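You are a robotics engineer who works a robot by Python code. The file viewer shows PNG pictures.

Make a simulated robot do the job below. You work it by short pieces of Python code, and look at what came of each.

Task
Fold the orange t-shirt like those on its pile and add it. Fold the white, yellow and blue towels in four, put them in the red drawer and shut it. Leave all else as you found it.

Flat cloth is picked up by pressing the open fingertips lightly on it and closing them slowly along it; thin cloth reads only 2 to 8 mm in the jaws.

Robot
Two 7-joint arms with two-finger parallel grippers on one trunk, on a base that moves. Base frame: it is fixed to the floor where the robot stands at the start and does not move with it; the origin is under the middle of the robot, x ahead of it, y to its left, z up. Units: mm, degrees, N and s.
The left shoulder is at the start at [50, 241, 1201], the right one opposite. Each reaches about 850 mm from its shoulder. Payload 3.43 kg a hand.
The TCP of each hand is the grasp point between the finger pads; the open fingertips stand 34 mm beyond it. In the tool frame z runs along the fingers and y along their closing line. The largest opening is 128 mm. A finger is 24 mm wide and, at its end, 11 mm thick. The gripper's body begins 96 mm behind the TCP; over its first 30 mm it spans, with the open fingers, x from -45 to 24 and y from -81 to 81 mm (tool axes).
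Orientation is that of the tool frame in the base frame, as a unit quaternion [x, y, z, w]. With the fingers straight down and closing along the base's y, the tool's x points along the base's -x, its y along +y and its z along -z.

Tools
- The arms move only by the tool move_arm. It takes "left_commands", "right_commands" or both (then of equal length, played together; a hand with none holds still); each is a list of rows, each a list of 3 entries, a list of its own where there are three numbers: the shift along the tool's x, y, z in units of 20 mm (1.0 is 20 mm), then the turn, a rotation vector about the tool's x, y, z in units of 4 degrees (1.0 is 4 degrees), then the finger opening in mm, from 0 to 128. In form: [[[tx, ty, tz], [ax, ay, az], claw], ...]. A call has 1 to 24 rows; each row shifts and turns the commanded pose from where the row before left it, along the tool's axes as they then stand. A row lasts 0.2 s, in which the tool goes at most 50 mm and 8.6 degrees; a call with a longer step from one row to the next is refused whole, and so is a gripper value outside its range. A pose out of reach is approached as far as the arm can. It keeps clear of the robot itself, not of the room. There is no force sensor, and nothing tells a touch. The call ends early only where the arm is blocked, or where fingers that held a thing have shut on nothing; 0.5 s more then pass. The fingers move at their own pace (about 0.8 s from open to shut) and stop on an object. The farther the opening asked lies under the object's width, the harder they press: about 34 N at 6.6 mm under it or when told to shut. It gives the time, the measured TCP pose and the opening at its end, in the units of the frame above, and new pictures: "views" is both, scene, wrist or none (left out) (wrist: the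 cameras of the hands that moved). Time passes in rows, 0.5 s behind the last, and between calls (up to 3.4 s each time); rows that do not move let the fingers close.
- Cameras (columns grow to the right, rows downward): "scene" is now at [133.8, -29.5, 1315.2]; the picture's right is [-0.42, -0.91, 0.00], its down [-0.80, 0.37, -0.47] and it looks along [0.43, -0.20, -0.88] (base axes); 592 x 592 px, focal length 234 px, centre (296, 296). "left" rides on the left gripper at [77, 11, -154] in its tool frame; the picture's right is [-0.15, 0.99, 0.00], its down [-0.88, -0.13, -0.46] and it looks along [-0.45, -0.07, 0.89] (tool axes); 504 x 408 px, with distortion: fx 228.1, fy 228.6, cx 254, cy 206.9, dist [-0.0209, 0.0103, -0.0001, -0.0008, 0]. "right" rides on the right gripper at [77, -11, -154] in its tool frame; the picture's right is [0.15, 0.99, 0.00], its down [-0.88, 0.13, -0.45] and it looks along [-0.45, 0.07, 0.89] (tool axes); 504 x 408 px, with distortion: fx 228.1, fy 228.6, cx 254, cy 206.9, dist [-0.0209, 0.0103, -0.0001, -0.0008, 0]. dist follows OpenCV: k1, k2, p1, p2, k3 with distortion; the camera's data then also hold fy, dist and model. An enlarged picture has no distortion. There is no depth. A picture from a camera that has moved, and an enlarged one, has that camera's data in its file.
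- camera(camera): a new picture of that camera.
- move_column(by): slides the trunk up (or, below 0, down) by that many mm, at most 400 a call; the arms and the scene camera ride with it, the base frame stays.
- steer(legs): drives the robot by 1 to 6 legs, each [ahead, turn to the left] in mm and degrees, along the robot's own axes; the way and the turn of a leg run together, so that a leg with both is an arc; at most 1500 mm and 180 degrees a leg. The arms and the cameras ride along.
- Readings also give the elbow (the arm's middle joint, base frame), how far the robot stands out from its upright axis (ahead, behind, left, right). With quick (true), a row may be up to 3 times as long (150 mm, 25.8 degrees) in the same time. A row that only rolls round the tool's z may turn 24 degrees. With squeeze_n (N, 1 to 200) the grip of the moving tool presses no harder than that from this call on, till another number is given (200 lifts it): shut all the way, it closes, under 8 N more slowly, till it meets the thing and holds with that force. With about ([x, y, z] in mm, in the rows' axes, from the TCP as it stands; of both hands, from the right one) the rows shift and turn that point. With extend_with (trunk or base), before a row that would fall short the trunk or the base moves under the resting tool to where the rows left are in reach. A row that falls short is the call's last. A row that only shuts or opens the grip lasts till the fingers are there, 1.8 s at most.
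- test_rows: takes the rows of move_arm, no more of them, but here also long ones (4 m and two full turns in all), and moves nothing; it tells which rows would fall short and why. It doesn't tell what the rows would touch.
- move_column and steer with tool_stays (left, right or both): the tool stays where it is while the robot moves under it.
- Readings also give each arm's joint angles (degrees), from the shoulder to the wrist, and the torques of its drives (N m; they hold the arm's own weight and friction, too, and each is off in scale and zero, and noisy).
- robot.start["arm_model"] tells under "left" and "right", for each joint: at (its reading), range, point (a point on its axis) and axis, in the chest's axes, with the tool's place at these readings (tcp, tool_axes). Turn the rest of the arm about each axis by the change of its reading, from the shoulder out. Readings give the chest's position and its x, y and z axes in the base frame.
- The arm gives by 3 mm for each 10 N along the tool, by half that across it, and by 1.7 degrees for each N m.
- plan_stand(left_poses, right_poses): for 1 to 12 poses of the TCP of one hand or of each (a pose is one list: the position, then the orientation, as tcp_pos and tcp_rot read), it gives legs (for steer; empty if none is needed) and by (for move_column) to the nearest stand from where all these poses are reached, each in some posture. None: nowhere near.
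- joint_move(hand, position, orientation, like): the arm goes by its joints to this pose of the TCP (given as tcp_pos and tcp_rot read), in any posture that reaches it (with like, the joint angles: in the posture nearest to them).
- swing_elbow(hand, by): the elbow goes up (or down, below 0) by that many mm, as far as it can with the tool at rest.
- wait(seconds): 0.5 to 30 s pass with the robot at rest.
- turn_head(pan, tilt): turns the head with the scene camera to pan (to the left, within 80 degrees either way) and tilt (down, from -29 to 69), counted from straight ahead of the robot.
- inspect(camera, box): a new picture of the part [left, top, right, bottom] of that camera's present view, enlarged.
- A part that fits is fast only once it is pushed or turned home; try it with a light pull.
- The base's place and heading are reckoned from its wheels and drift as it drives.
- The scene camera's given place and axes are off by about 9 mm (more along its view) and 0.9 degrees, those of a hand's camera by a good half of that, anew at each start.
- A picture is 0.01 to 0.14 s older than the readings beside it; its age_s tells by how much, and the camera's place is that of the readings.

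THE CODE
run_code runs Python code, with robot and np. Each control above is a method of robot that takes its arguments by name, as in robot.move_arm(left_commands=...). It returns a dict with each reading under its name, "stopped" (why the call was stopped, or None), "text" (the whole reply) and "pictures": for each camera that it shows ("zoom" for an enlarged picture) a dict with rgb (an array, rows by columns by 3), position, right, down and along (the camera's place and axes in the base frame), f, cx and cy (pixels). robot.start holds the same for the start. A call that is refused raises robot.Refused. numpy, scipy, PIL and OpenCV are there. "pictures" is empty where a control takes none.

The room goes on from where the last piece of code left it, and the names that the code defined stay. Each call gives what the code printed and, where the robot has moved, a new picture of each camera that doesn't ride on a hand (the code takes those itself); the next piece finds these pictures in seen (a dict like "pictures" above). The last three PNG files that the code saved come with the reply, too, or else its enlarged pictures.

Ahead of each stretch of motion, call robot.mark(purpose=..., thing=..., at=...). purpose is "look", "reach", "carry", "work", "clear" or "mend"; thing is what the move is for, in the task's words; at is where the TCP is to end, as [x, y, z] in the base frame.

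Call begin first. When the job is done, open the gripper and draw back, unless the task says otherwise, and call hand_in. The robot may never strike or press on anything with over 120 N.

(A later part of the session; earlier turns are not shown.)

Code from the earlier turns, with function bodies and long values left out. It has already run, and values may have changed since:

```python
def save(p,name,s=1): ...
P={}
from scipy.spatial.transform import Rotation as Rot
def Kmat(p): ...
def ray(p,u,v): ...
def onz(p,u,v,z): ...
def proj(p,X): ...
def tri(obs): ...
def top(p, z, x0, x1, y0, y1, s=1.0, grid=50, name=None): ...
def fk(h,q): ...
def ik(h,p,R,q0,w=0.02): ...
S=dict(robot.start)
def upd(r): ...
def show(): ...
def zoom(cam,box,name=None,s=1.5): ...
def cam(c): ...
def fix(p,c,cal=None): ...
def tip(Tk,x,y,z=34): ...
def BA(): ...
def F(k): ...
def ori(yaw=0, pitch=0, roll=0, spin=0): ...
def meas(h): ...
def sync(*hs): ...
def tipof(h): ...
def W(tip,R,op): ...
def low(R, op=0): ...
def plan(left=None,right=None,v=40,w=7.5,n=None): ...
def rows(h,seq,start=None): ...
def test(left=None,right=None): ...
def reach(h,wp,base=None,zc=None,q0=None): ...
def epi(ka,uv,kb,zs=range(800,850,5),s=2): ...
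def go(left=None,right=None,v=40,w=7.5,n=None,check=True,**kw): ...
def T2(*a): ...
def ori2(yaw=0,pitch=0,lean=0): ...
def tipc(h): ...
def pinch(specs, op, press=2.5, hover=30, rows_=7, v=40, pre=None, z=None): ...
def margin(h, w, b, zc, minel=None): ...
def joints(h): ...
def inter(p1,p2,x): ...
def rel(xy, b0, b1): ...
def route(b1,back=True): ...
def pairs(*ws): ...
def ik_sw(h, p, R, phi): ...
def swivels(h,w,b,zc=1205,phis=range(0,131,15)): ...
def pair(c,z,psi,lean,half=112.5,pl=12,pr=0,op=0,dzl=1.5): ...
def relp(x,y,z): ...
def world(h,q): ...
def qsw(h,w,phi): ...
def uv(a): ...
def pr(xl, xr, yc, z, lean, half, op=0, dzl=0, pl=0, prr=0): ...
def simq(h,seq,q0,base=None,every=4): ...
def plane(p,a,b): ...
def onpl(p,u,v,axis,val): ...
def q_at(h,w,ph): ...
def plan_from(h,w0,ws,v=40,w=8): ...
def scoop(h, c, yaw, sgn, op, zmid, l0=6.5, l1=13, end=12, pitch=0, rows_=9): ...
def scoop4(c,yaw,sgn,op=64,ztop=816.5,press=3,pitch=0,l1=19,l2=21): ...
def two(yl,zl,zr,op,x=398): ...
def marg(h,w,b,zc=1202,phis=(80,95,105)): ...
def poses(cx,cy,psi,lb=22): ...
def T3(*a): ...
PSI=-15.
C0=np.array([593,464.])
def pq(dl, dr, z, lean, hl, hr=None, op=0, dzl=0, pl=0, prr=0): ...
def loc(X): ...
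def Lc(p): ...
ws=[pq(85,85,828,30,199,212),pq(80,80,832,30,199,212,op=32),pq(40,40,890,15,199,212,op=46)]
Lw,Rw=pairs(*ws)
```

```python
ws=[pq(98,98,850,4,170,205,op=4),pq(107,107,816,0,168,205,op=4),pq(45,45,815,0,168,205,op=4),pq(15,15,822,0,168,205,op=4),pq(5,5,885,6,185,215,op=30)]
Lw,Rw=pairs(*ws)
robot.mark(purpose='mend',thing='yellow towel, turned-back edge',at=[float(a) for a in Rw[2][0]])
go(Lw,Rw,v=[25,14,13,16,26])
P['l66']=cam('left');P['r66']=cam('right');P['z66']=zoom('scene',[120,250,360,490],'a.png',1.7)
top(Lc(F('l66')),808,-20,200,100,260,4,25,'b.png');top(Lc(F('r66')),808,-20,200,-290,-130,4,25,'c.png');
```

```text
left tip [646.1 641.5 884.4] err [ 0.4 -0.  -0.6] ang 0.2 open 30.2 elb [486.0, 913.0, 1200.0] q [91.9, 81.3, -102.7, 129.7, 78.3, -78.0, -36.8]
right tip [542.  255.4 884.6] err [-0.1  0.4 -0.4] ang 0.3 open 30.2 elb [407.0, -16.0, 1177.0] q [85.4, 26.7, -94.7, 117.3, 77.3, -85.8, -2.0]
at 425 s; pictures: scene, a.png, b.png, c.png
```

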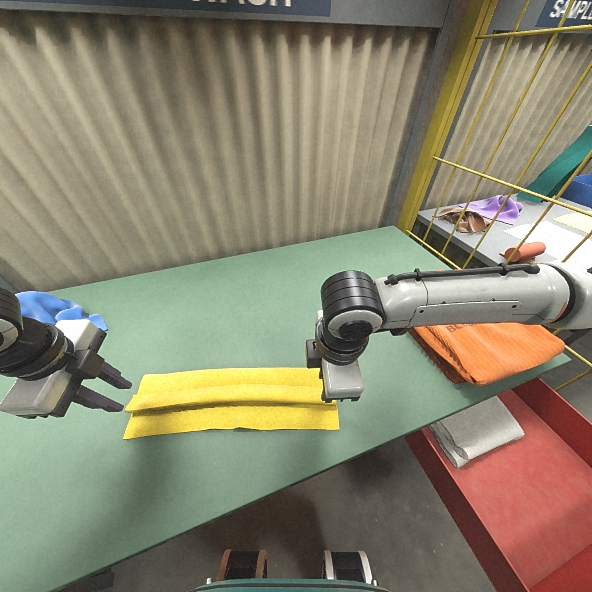

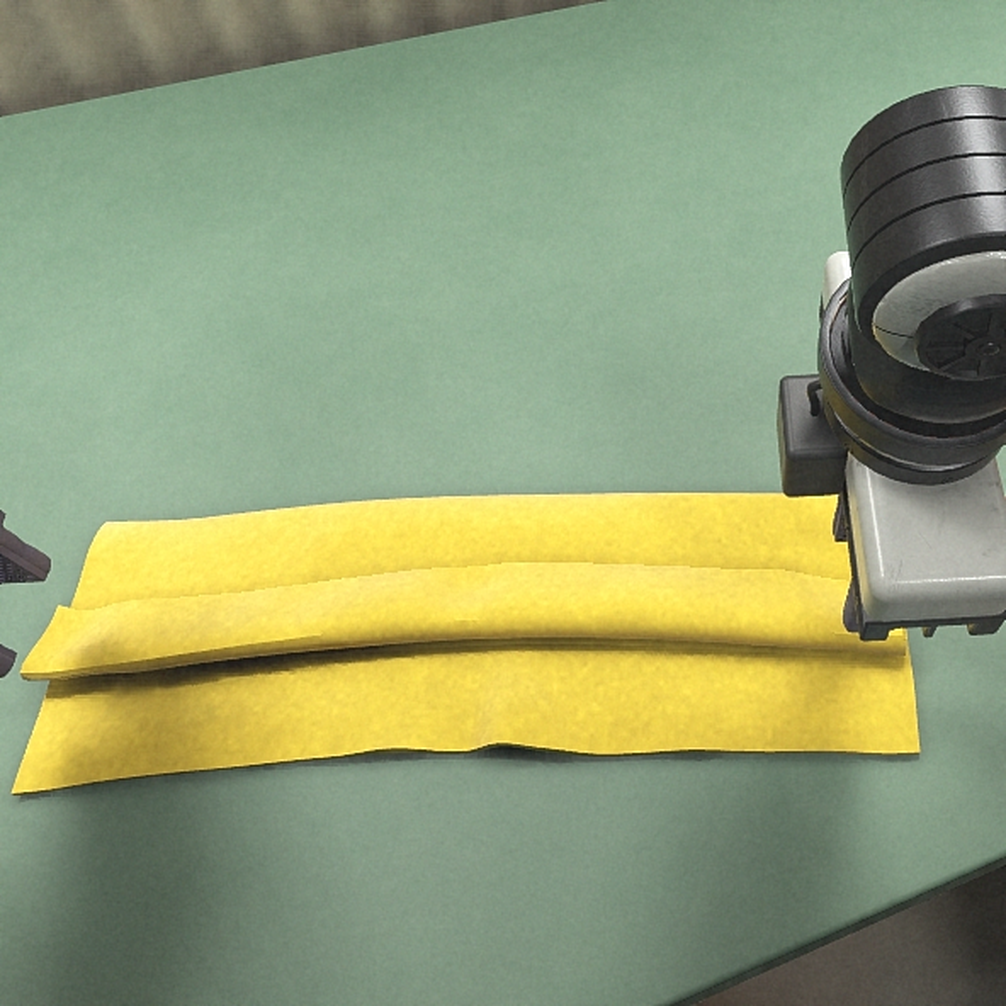

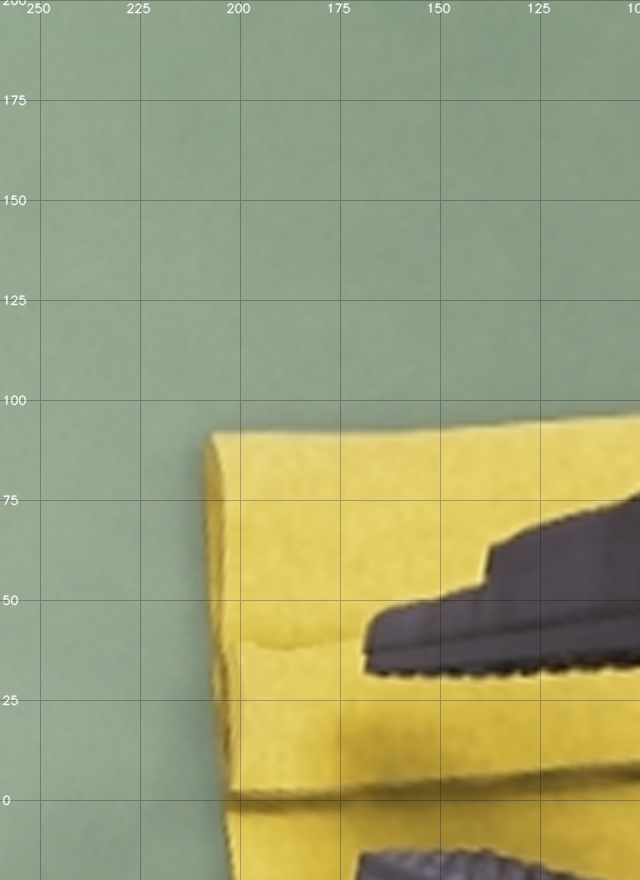

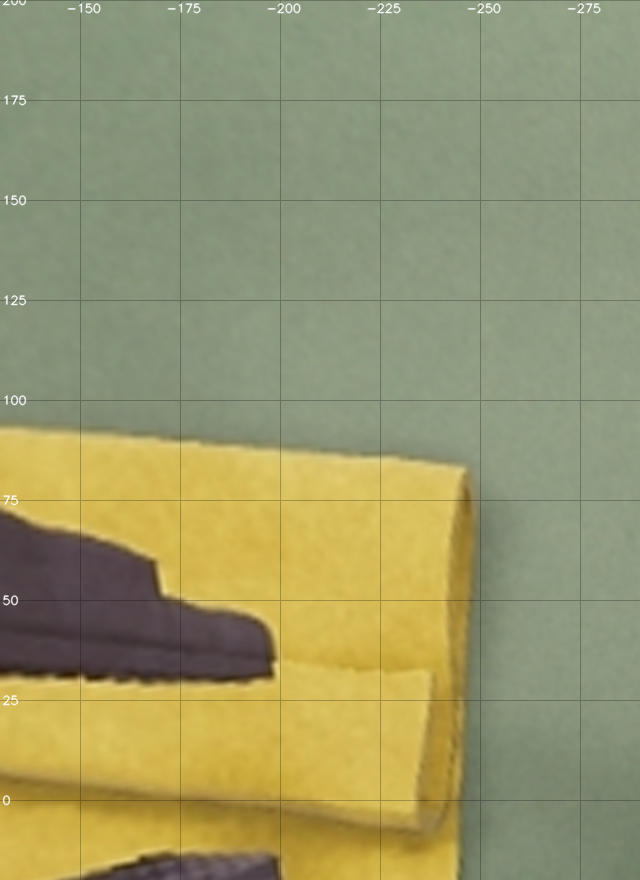

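```python
def pin2(dl,dr,zf,dz,op,hl,hr,up=0):
    sp=op+11;l=np.degrees(np.arcsin(dz/sp));off=sp/2*np.cos(np.radians(l))
    return pq(dl-off,dr-off,zf+dz/2+up,-l,hl,hr,op=op)
hl,hr=168,205
ws=[pin2(55,51,806.5,6.5,21,hl,hr,32),pin2(55,51,806.5,6.5,21,hl,hr,9),pin2(55,51,806.5,6.5,21,hl,hr)]
Lw,Rw=pairs(*ws)
robot.mark(purpose='mend',thing='yellow towel, turned-back edge',at=[float(a) for a in Rw[2][0]])
go(Lw,Rw,v=[25,14,5])
ws=[pin2(55,51,806.3,5.5,50,hl,hr),pin2(55,51,806.3,3,92,hl,hr)]
Lw,Rw=pairs(*ws);go(Lw,Rw,n=[4,5])
P['l67']=cam('left');P['r67']=cam('right');P['z67']=zoom('scene',[100,270,360,530],'a.png',1.7)
save(P['l67'],'b.png',2);save(P['r67'],'c.png',2)
```

```text
left tip [674.3 615.9 811. ] err [-0.1 -0.2  1.3] ang 0.1 open 20.9 elb [572.0, 836.0, 1180.0] q [84.5, 59.5, -106.1, 100.0, 91.8, -78.4, -46.9]
right tip [573.1 256.8 811.2] err [-1.   0.   1.5] ang 0.1 open 20.9 elb [429.0, 23.0, 1131.0] q [76.6, 18.0, -95.0, 86.5, 88.4, -85.1, -24.7]
left tip [641.  624.7 808.8] err [ 1.1 -0.5  1. ] ang 0.4 open 91.8 elb [531.0, 880.0, 1182.0] q [83.5, 70.7, -107.4, 118.9, 77.6, -71.4, -36.3]
right tip [539.  266.3 808.6] err [-0.6  0.2  0.8] ang 0.4 open 92.5 elb [414.0, 1.0, 1136.0] q [77.7, 23.0, -99.3, 106.4, 76.3, -80.2, -8.2]
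at 429 s; pictures: scene, a.png, b.png, c.png
```

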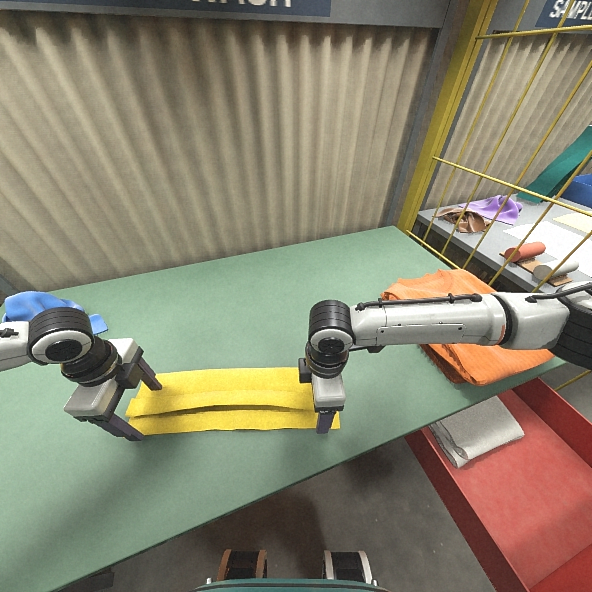

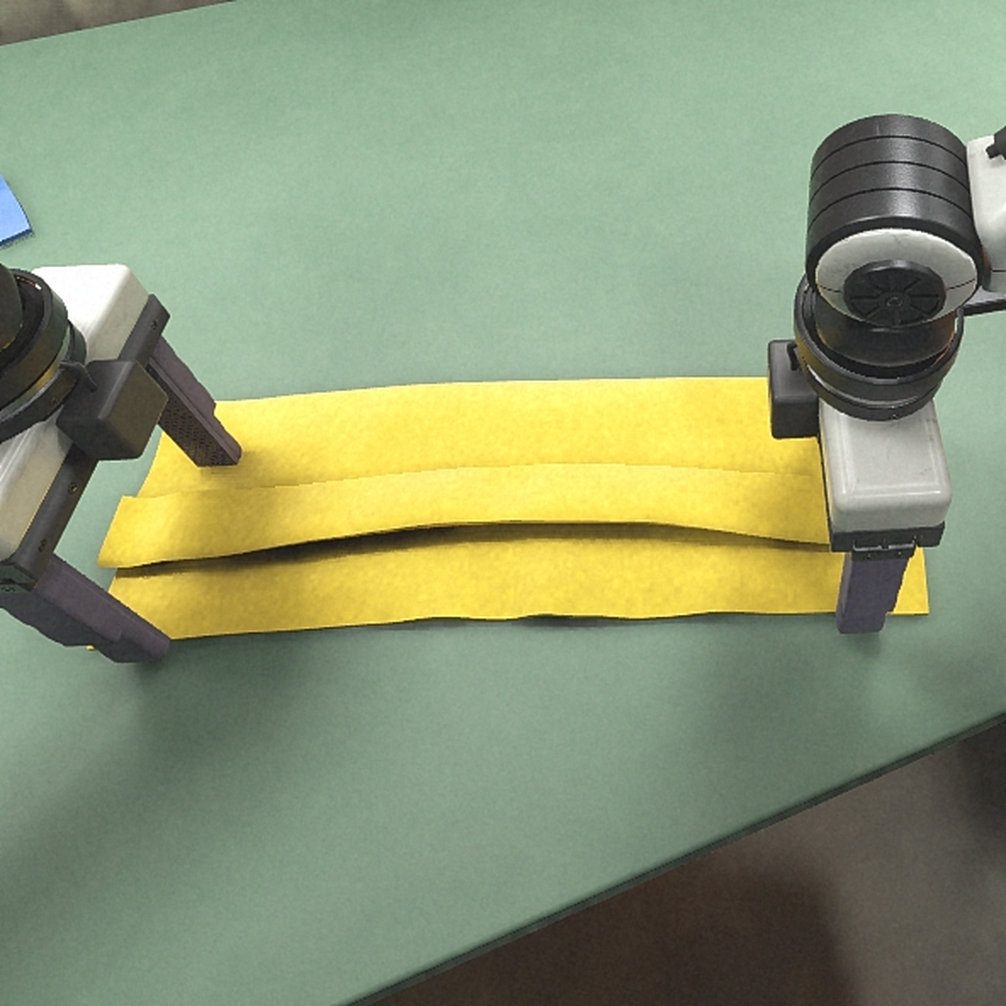

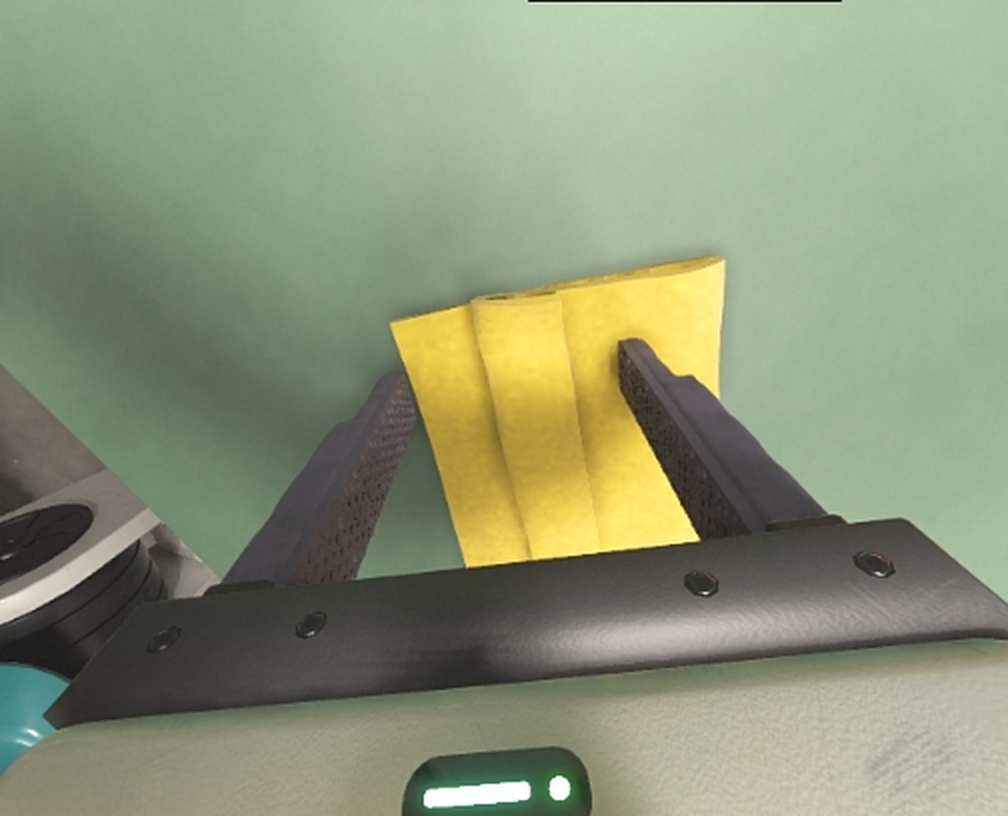

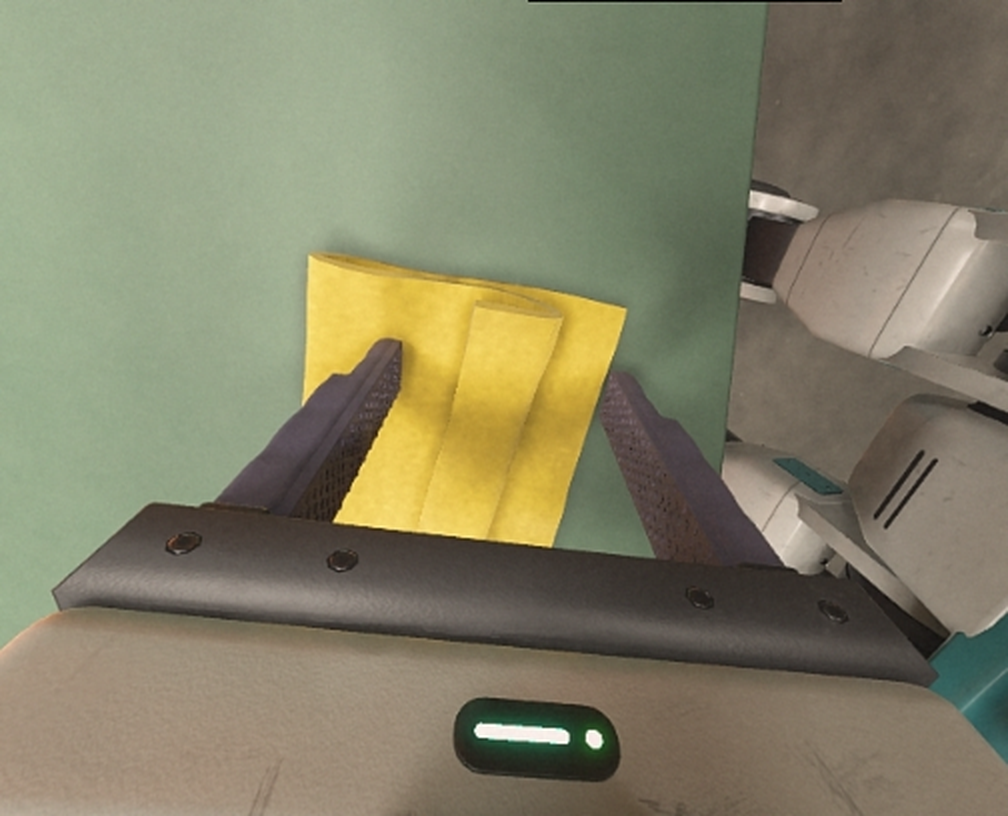

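```python
top(Lc(F('l67')),811,-80,120,100,260,4,25,'b.png');top(Lc(F('r67')),811,-80,120,-290,-130,4,25,'c.png');
P['rz67']=zoom('right',[215,125,325,215],'a.png',2)
```

```text
at 430 s; pictures: b.png, c.png, a.png
```

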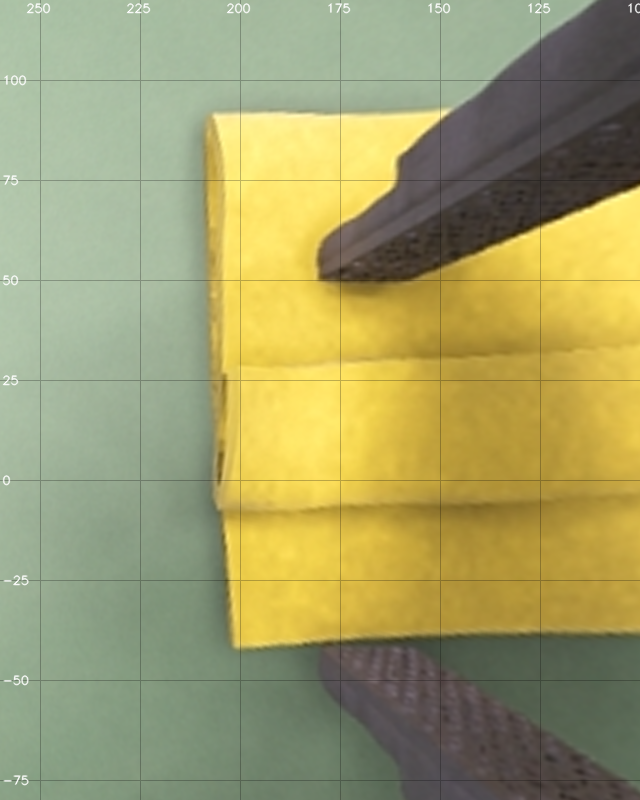

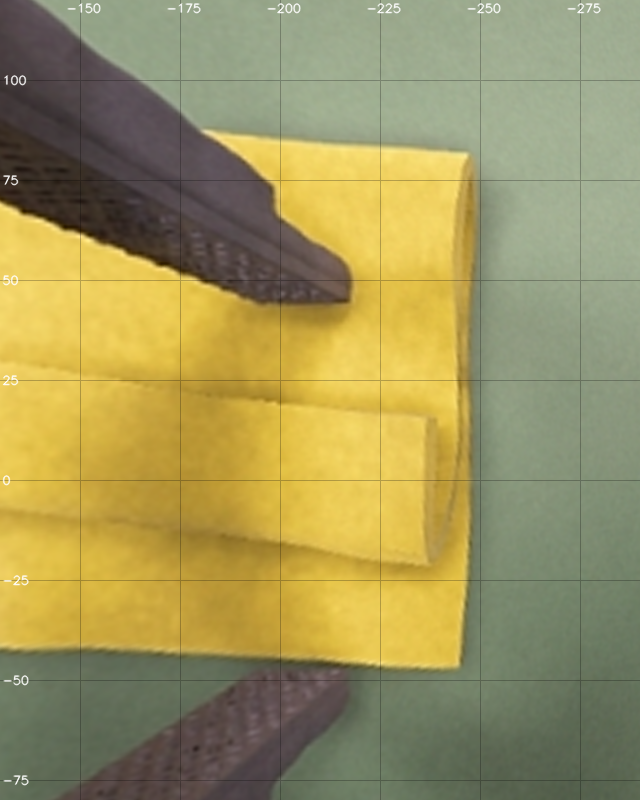

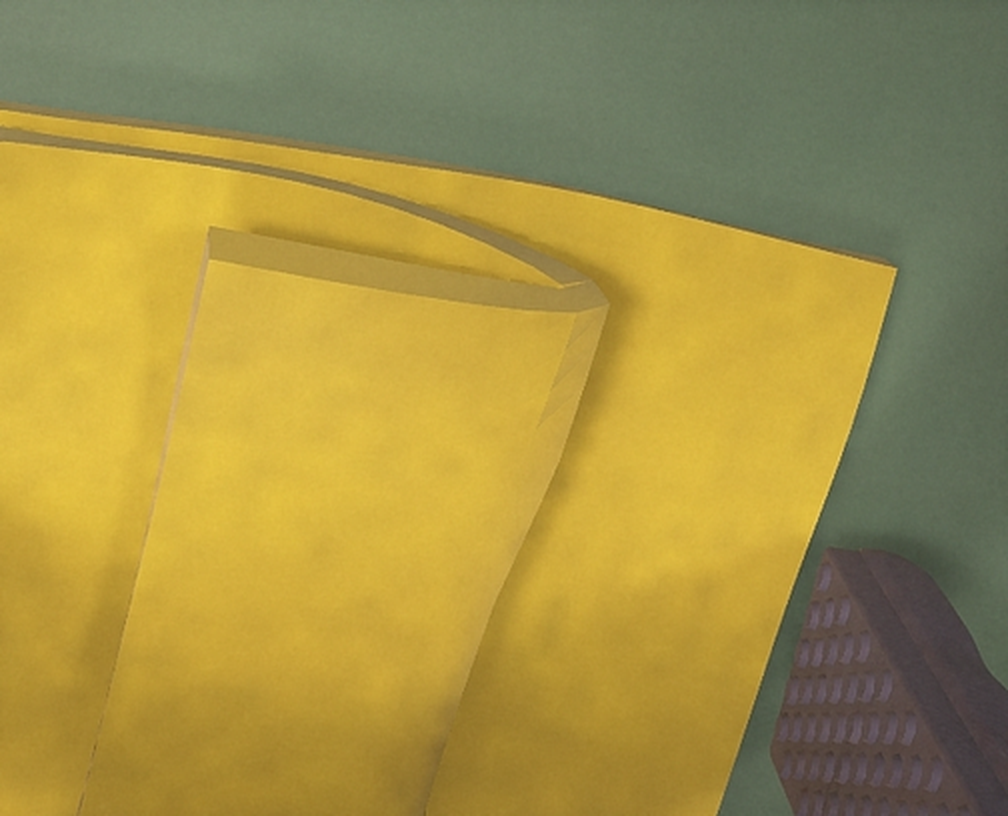

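```python
import inspect as _i
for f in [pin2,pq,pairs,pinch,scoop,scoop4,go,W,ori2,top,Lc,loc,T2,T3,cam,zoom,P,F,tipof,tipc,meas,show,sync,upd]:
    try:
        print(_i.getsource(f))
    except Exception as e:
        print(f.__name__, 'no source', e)
show()
```

```text
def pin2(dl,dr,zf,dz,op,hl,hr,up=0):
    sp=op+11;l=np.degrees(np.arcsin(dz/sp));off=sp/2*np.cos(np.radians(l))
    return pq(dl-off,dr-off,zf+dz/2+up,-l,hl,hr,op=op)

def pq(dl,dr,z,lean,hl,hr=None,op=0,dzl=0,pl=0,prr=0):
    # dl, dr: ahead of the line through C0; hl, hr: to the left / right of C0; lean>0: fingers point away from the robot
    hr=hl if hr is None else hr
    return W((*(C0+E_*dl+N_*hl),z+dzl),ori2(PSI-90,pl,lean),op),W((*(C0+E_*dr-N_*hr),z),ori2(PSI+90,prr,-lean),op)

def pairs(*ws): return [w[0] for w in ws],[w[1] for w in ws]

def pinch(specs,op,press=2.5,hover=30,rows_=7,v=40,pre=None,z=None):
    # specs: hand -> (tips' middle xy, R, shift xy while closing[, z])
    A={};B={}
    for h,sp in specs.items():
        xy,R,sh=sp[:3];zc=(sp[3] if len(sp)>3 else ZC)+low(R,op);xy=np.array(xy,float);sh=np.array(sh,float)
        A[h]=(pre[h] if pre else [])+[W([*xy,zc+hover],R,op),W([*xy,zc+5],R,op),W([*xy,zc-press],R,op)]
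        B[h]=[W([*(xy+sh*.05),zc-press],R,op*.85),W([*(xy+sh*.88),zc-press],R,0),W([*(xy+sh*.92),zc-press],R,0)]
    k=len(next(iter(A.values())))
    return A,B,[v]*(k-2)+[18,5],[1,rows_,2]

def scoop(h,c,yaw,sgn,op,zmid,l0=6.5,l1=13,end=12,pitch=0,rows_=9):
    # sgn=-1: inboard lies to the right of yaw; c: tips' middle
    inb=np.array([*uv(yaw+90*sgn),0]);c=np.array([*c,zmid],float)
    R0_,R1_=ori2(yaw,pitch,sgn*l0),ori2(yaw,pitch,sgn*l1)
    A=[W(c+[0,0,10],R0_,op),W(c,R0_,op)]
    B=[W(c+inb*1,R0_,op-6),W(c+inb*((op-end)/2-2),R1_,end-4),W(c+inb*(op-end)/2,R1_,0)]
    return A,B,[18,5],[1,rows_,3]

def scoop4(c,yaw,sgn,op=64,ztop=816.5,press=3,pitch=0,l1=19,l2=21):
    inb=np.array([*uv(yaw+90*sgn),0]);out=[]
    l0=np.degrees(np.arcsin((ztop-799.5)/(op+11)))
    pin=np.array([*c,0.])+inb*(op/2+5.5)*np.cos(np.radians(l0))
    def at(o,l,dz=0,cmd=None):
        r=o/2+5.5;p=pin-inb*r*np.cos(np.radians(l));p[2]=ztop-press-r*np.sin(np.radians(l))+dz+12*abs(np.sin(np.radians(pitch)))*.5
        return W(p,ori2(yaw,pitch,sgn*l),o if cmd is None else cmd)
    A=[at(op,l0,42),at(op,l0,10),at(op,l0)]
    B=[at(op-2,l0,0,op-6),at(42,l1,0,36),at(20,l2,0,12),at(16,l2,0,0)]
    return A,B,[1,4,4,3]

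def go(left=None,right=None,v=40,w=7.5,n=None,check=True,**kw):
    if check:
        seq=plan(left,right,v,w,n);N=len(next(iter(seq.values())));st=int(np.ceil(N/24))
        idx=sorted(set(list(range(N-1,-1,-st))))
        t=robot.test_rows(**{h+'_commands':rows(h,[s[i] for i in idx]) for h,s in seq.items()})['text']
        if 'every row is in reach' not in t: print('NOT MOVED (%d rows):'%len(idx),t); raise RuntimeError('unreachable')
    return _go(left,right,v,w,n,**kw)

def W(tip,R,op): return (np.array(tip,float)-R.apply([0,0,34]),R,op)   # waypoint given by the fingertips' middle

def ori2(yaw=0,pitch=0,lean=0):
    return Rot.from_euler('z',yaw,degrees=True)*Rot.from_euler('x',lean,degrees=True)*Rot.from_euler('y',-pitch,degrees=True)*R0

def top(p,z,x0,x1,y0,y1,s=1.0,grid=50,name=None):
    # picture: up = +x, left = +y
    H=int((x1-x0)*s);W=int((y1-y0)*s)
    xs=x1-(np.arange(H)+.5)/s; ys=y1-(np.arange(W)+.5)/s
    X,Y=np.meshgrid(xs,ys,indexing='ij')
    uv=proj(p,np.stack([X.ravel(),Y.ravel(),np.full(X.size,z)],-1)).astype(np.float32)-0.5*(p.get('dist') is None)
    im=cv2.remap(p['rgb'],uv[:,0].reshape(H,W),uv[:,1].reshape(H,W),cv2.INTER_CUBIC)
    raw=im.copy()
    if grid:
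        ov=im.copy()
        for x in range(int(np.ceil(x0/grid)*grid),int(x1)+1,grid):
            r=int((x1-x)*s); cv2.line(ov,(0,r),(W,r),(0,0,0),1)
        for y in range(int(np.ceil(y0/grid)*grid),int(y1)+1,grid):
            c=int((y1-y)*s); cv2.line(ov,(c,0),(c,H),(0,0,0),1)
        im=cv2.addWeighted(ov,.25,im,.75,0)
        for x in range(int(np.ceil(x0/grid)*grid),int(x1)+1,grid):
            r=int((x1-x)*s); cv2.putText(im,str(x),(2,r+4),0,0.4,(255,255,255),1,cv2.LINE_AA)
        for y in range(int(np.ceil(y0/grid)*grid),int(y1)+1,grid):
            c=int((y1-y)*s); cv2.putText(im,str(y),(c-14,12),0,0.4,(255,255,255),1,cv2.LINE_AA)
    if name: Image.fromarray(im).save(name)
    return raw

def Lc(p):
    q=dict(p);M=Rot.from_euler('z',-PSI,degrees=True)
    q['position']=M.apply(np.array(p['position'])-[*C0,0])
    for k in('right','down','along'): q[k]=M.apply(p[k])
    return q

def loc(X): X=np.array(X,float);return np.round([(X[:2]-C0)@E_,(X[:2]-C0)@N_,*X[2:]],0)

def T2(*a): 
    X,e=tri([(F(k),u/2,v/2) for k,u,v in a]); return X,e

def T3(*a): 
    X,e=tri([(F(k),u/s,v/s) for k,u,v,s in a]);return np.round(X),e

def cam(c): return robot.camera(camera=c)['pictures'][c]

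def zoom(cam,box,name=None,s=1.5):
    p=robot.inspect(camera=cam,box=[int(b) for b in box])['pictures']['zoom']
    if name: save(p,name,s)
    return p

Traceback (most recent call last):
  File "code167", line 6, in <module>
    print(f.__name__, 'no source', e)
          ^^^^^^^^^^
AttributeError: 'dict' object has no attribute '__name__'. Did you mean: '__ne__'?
at 430 s; pictures: none, as the robot has not moved
```

```python
for k,c in (('s300','scene'),('l300','left'),('r300','right')):
    P[k]=cam(c)
save(P['l300'],'a.png',2);save(P['r300'],'b.png',2)
top(Lc(P['s300']),808,-150,200,-330,300,s=1.6,name='c.png')
print(meas('left'),meas('right'))
```

```text
(array([641.9, 624.6, 842.8]), Rotation.from_matrix(array([[ 0.3,  1. , -0. ],
                            [ 1. , -0.3,  0. ],
                            [-0. , -0. , -1. ]]))) (array([539.8, 266.1, 842.6]), Rotation.from_matrix(array([[-0.3, -1. , -0. ],
                            [-1. ,  0.3,  0. ],
                            [-0. ,  0. , -1. ]])))
at 430 s; pictures: a.png, b.png, c.png
```

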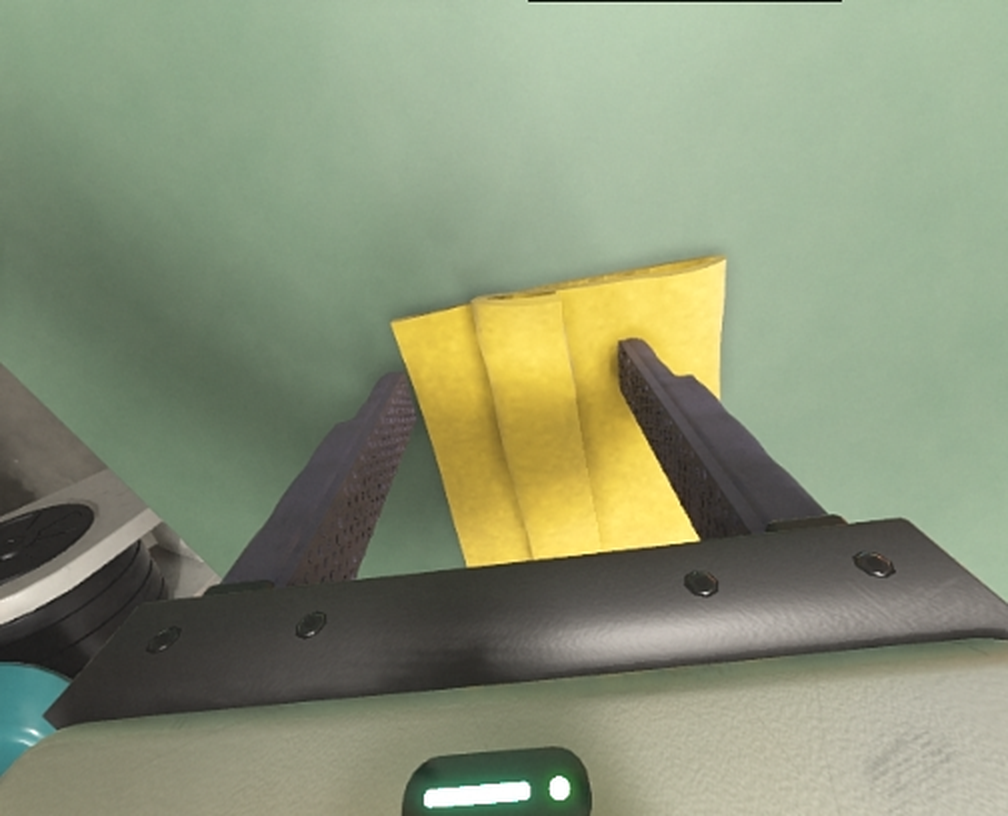

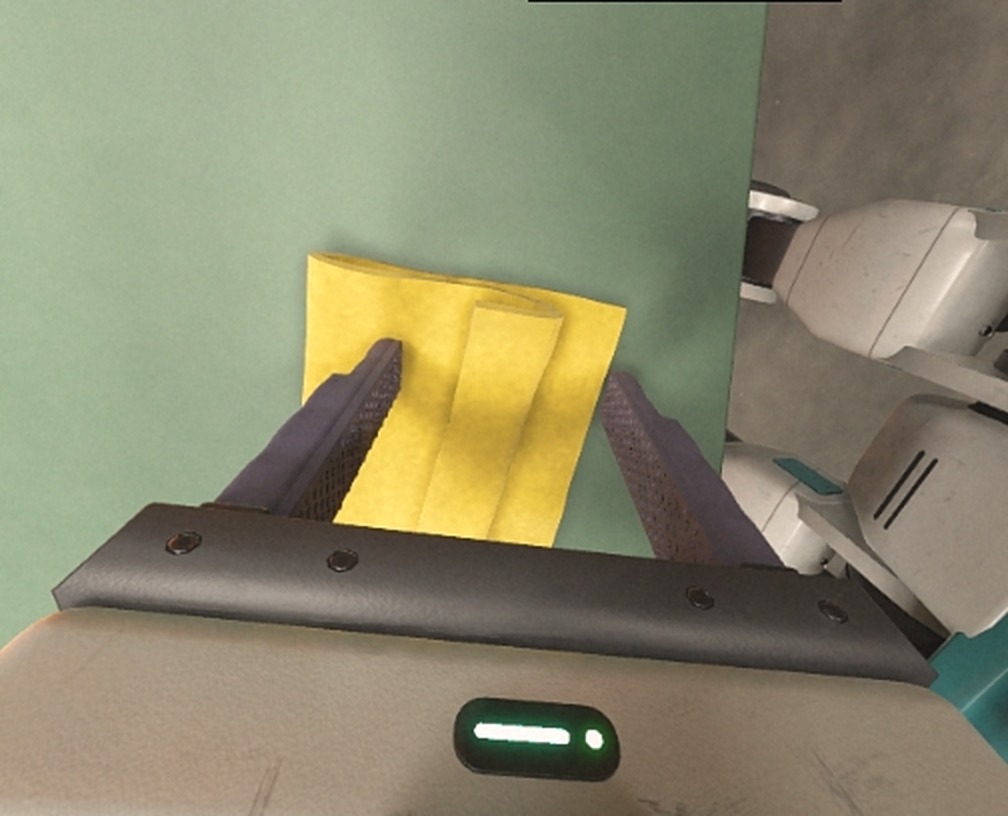

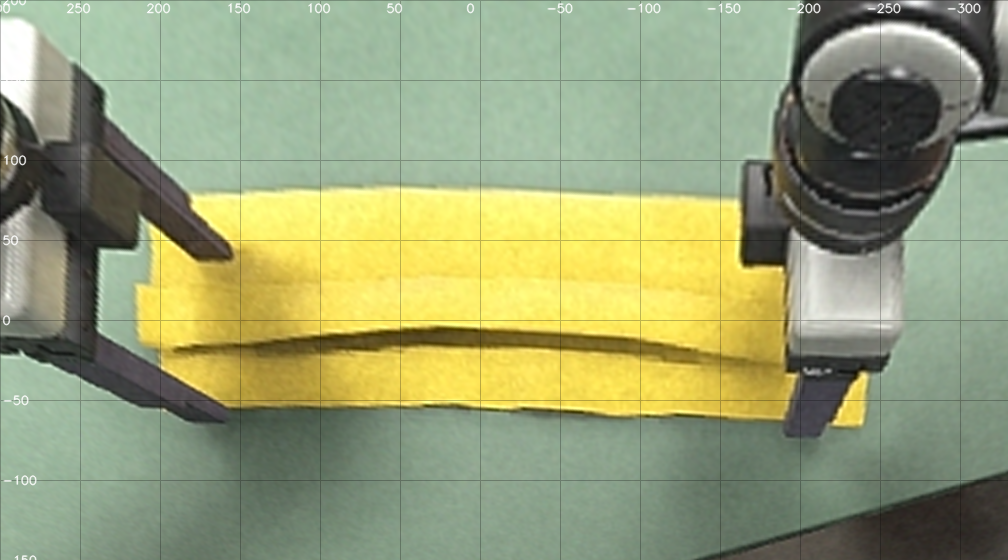

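```python
robot.mark(purpose='mend',thing='yellow towel',at=[float(a) for a in pin2(55,51,805.2,-1.5,24,168,205)[0][0]])
ws=[pin2(55,51,805.2,-1.0,84,168,205),pin2(55,51,805.2,-1.5,60,168,205),pin2(55,51,805.2,-1.5,26,168,205)]
go(*pairs(*ws),v=10,n=[2,3,6])
for k,c in (('s301','scene'),('l301','left'),('r301','right')):
    P[k]=cam(c)
zoom('left',(150,90,370,290),'a.png');zoom('right',(150,90,370,290),'b.png')
top(Lc(P['s301']),808,-150,200,-330,300,s=1.6,name='c.png')
```

```text
left tip [670.7 616.6 806.1] err [-1.1 -0.2  1.7] ang 0.4 open 24.5 elb [537.0, 874.0, 1179.9] q [82.6, 68.9, -106.3, 116.0, 74.8, -69.0, -36.5]
right tip [569.4 258.2 806. ] err [-1.9  0.7  1.6] ang 0.2 open 24.1 elb [417.0, 4.0, 1137.0] q [77.8, 22.2, -99.3, 102.9, 73.5, -79.0, -10.0]
at 432 s; pictures: scene, a.png, b.png, c.png
```

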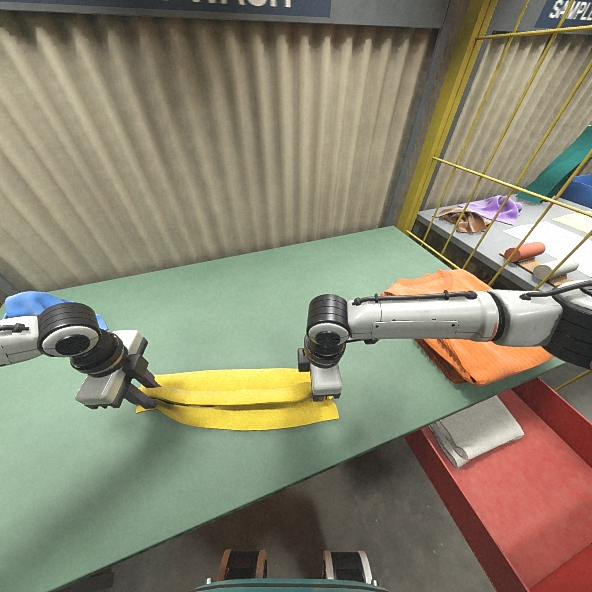

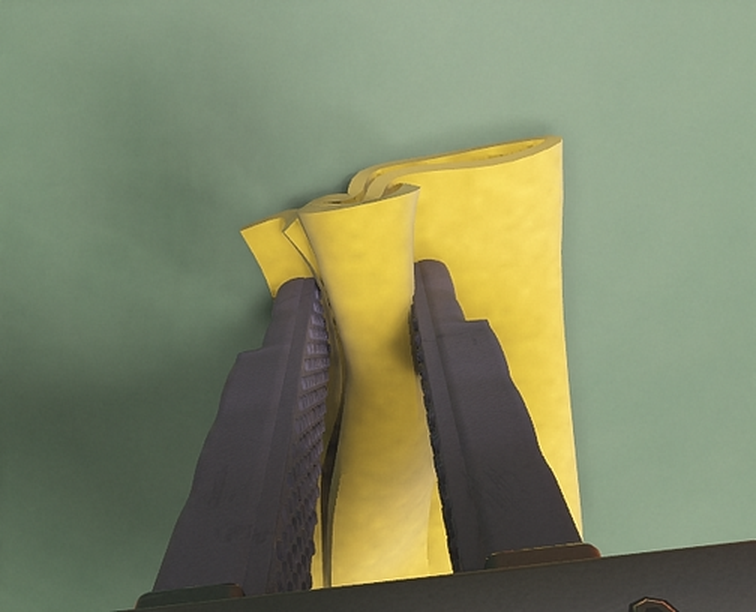

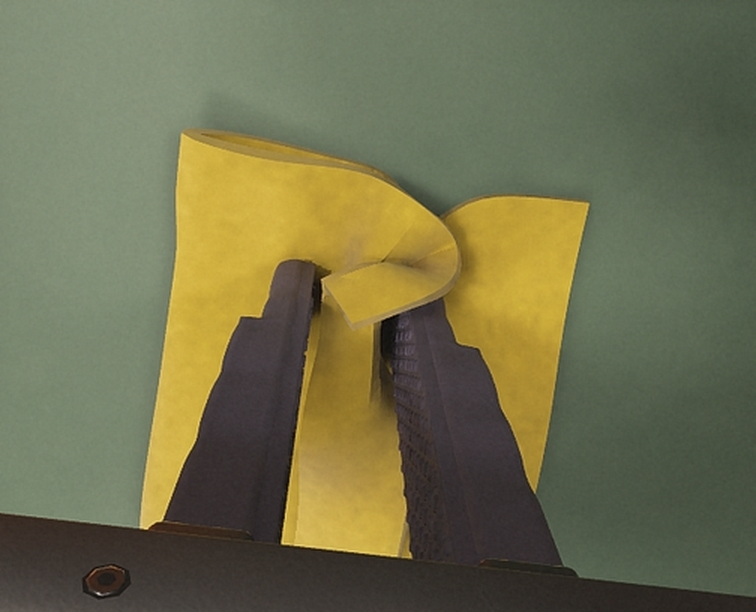

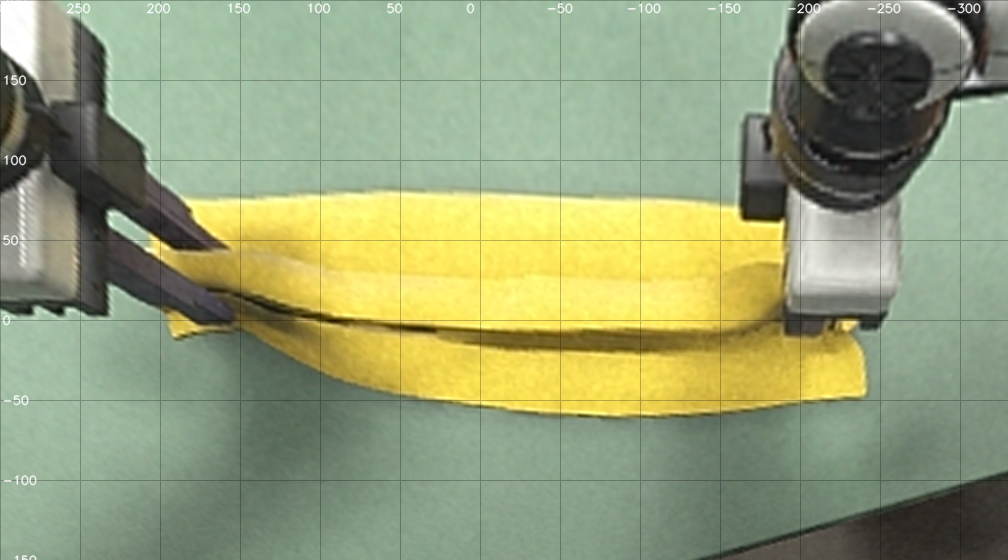

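```python
zoom('left',(190,120,330,260),'d.png')
ws=[pin2(55,51,805.2,-2.5,60,168,205),pin2(55,51,805.2,-2.5,100,168,205)]
go(*pairs(*ws),v=10,n=[4,4])
for k,c in (('s302','scene'),('l302','left'),('r302','right')):
    P[k]=cam(c)
zoom('left',(150,90,370,290),'a.png');zoom('right',(150,90,370,290),'b.png')
top(Lc(P['s302']),808,-150,200,-330,300,s=1.6,name='c.png')
```

```text
left tip [637.3 625.3 805.2] err [ 0.9 -0.9  1.3] ang 0.6 open 100.4 elb [522.0, 888.0, 1183.0] q [83.4, 72.7, -109.2, 122.6, 72.3, -68.7, -33.0]
right tip [535.4 267.2 805.3] err [-0.5 -0.   1.4] ang 0.4 open 99.4 elb [410.0, -2.0, 1132.0] q [76.8, 23.8, -99.9, 109.8, 71.6, -79.8, -4.7]
at 434 s; pictures: scene, a.png, b.png, c.png
```

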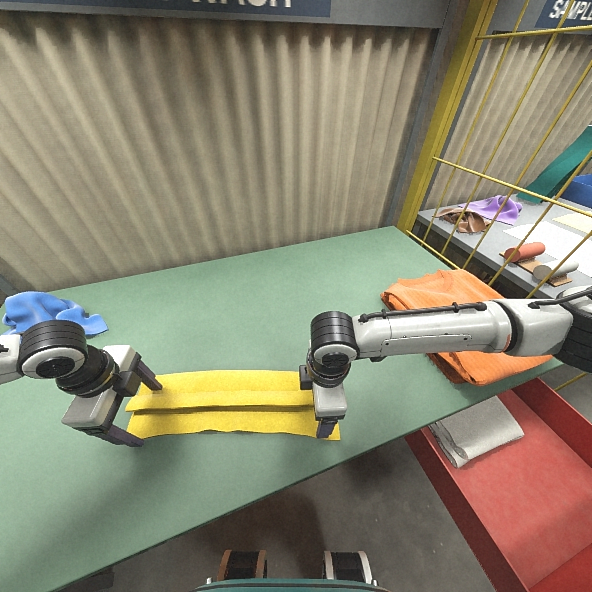

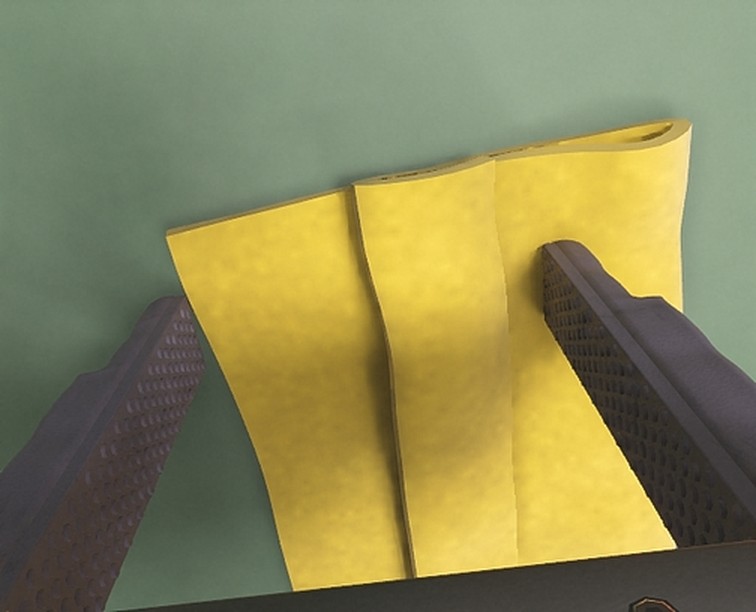

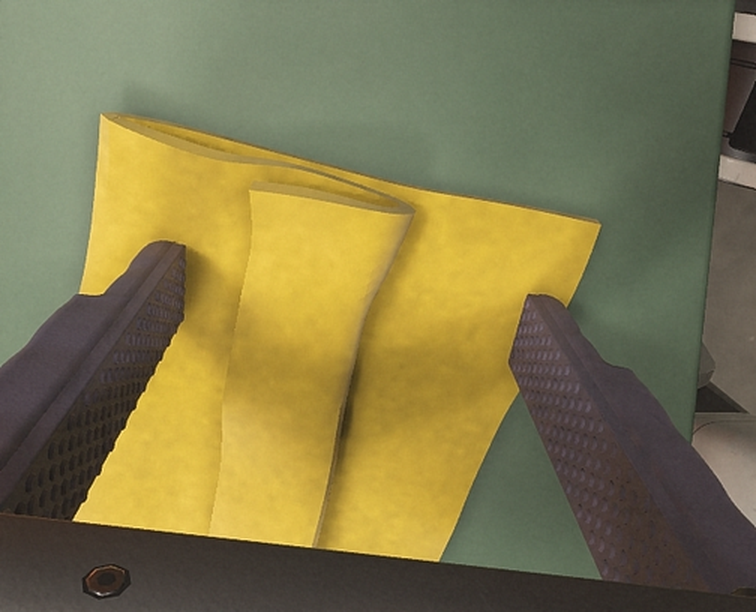

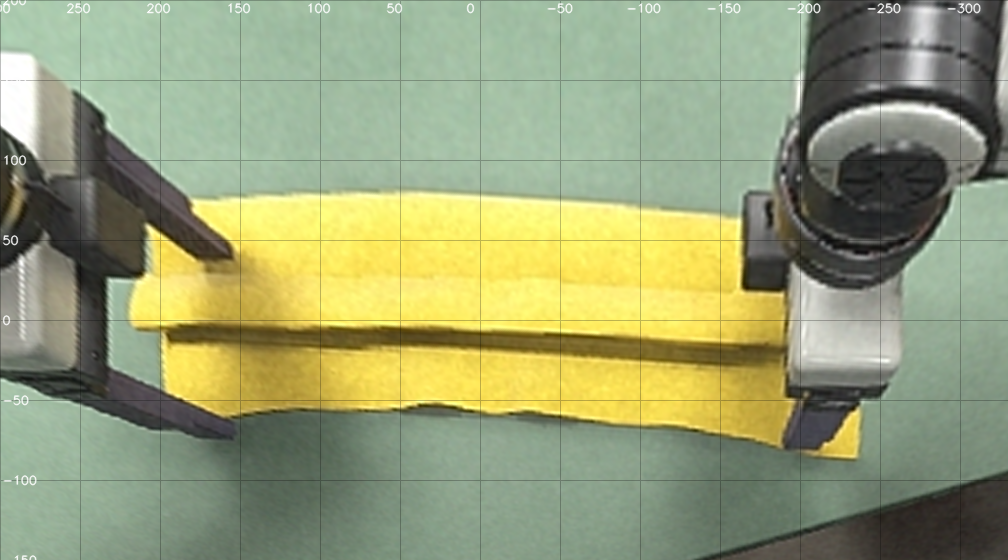

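```python
import linecache
save(P['s302'],'a.png',2);save(P['r302'],'b.png',2);save(P['l302'],'c.png',2)
print(S['stands out'],S['chest position'])
print(robot.start['arm_model']['left'][0] if isinstance(robot.start['arm_model']['left'],list) else robot.start['arm_model']['left'])
```

```text
[430.0, 280.0, 600.0, 410.0] [203.5, 433.1, 1202.5]
{'at': [84.0, 16.62, -75.84, 81.53, 82.36, -101.37, 63.53], 'range': [[-66.0, 170.0], [-23.0, 147.0], [-147.0, 147.0], [2.0, 144.0], [-164.0, 164.0], [-115.0, 115.0], [-172.0, 172.0]], 'point': [[50.0, 176.8, 0.0], [50.0, 241.2, 0.0], [138.6, 267.8, -9.3], [351.4, 311.3, -26.7], [411.5, 235.5, -10.4], [501.0, 56.6, 29.8], [501.0, 56.6, -25.2]], 'axis': [[0.0, -1.0, 0.0], [0.1045, 0.0, 0.9945], [-0.953, -0.2861, 0.1001], [-0.0317, -0.2344, -0.9716], [-0.4385, 0.8768, -0.1972], [-0.8944, -0.4473, 0.0003], [0.0002, 0.0002, 1.0]], 'slides': [False, False, False, False, False, False, False], 'tcp': [500.9, 56.6, -206.2], 'tool_axes': [[-1.0, -0.0017, 0.0002], [-0.0017, 1.0, -0.0002], [-0.0002, -0.0002, -1.0]]}
at 434 s; pictures: a.png, b.png, c.png
```

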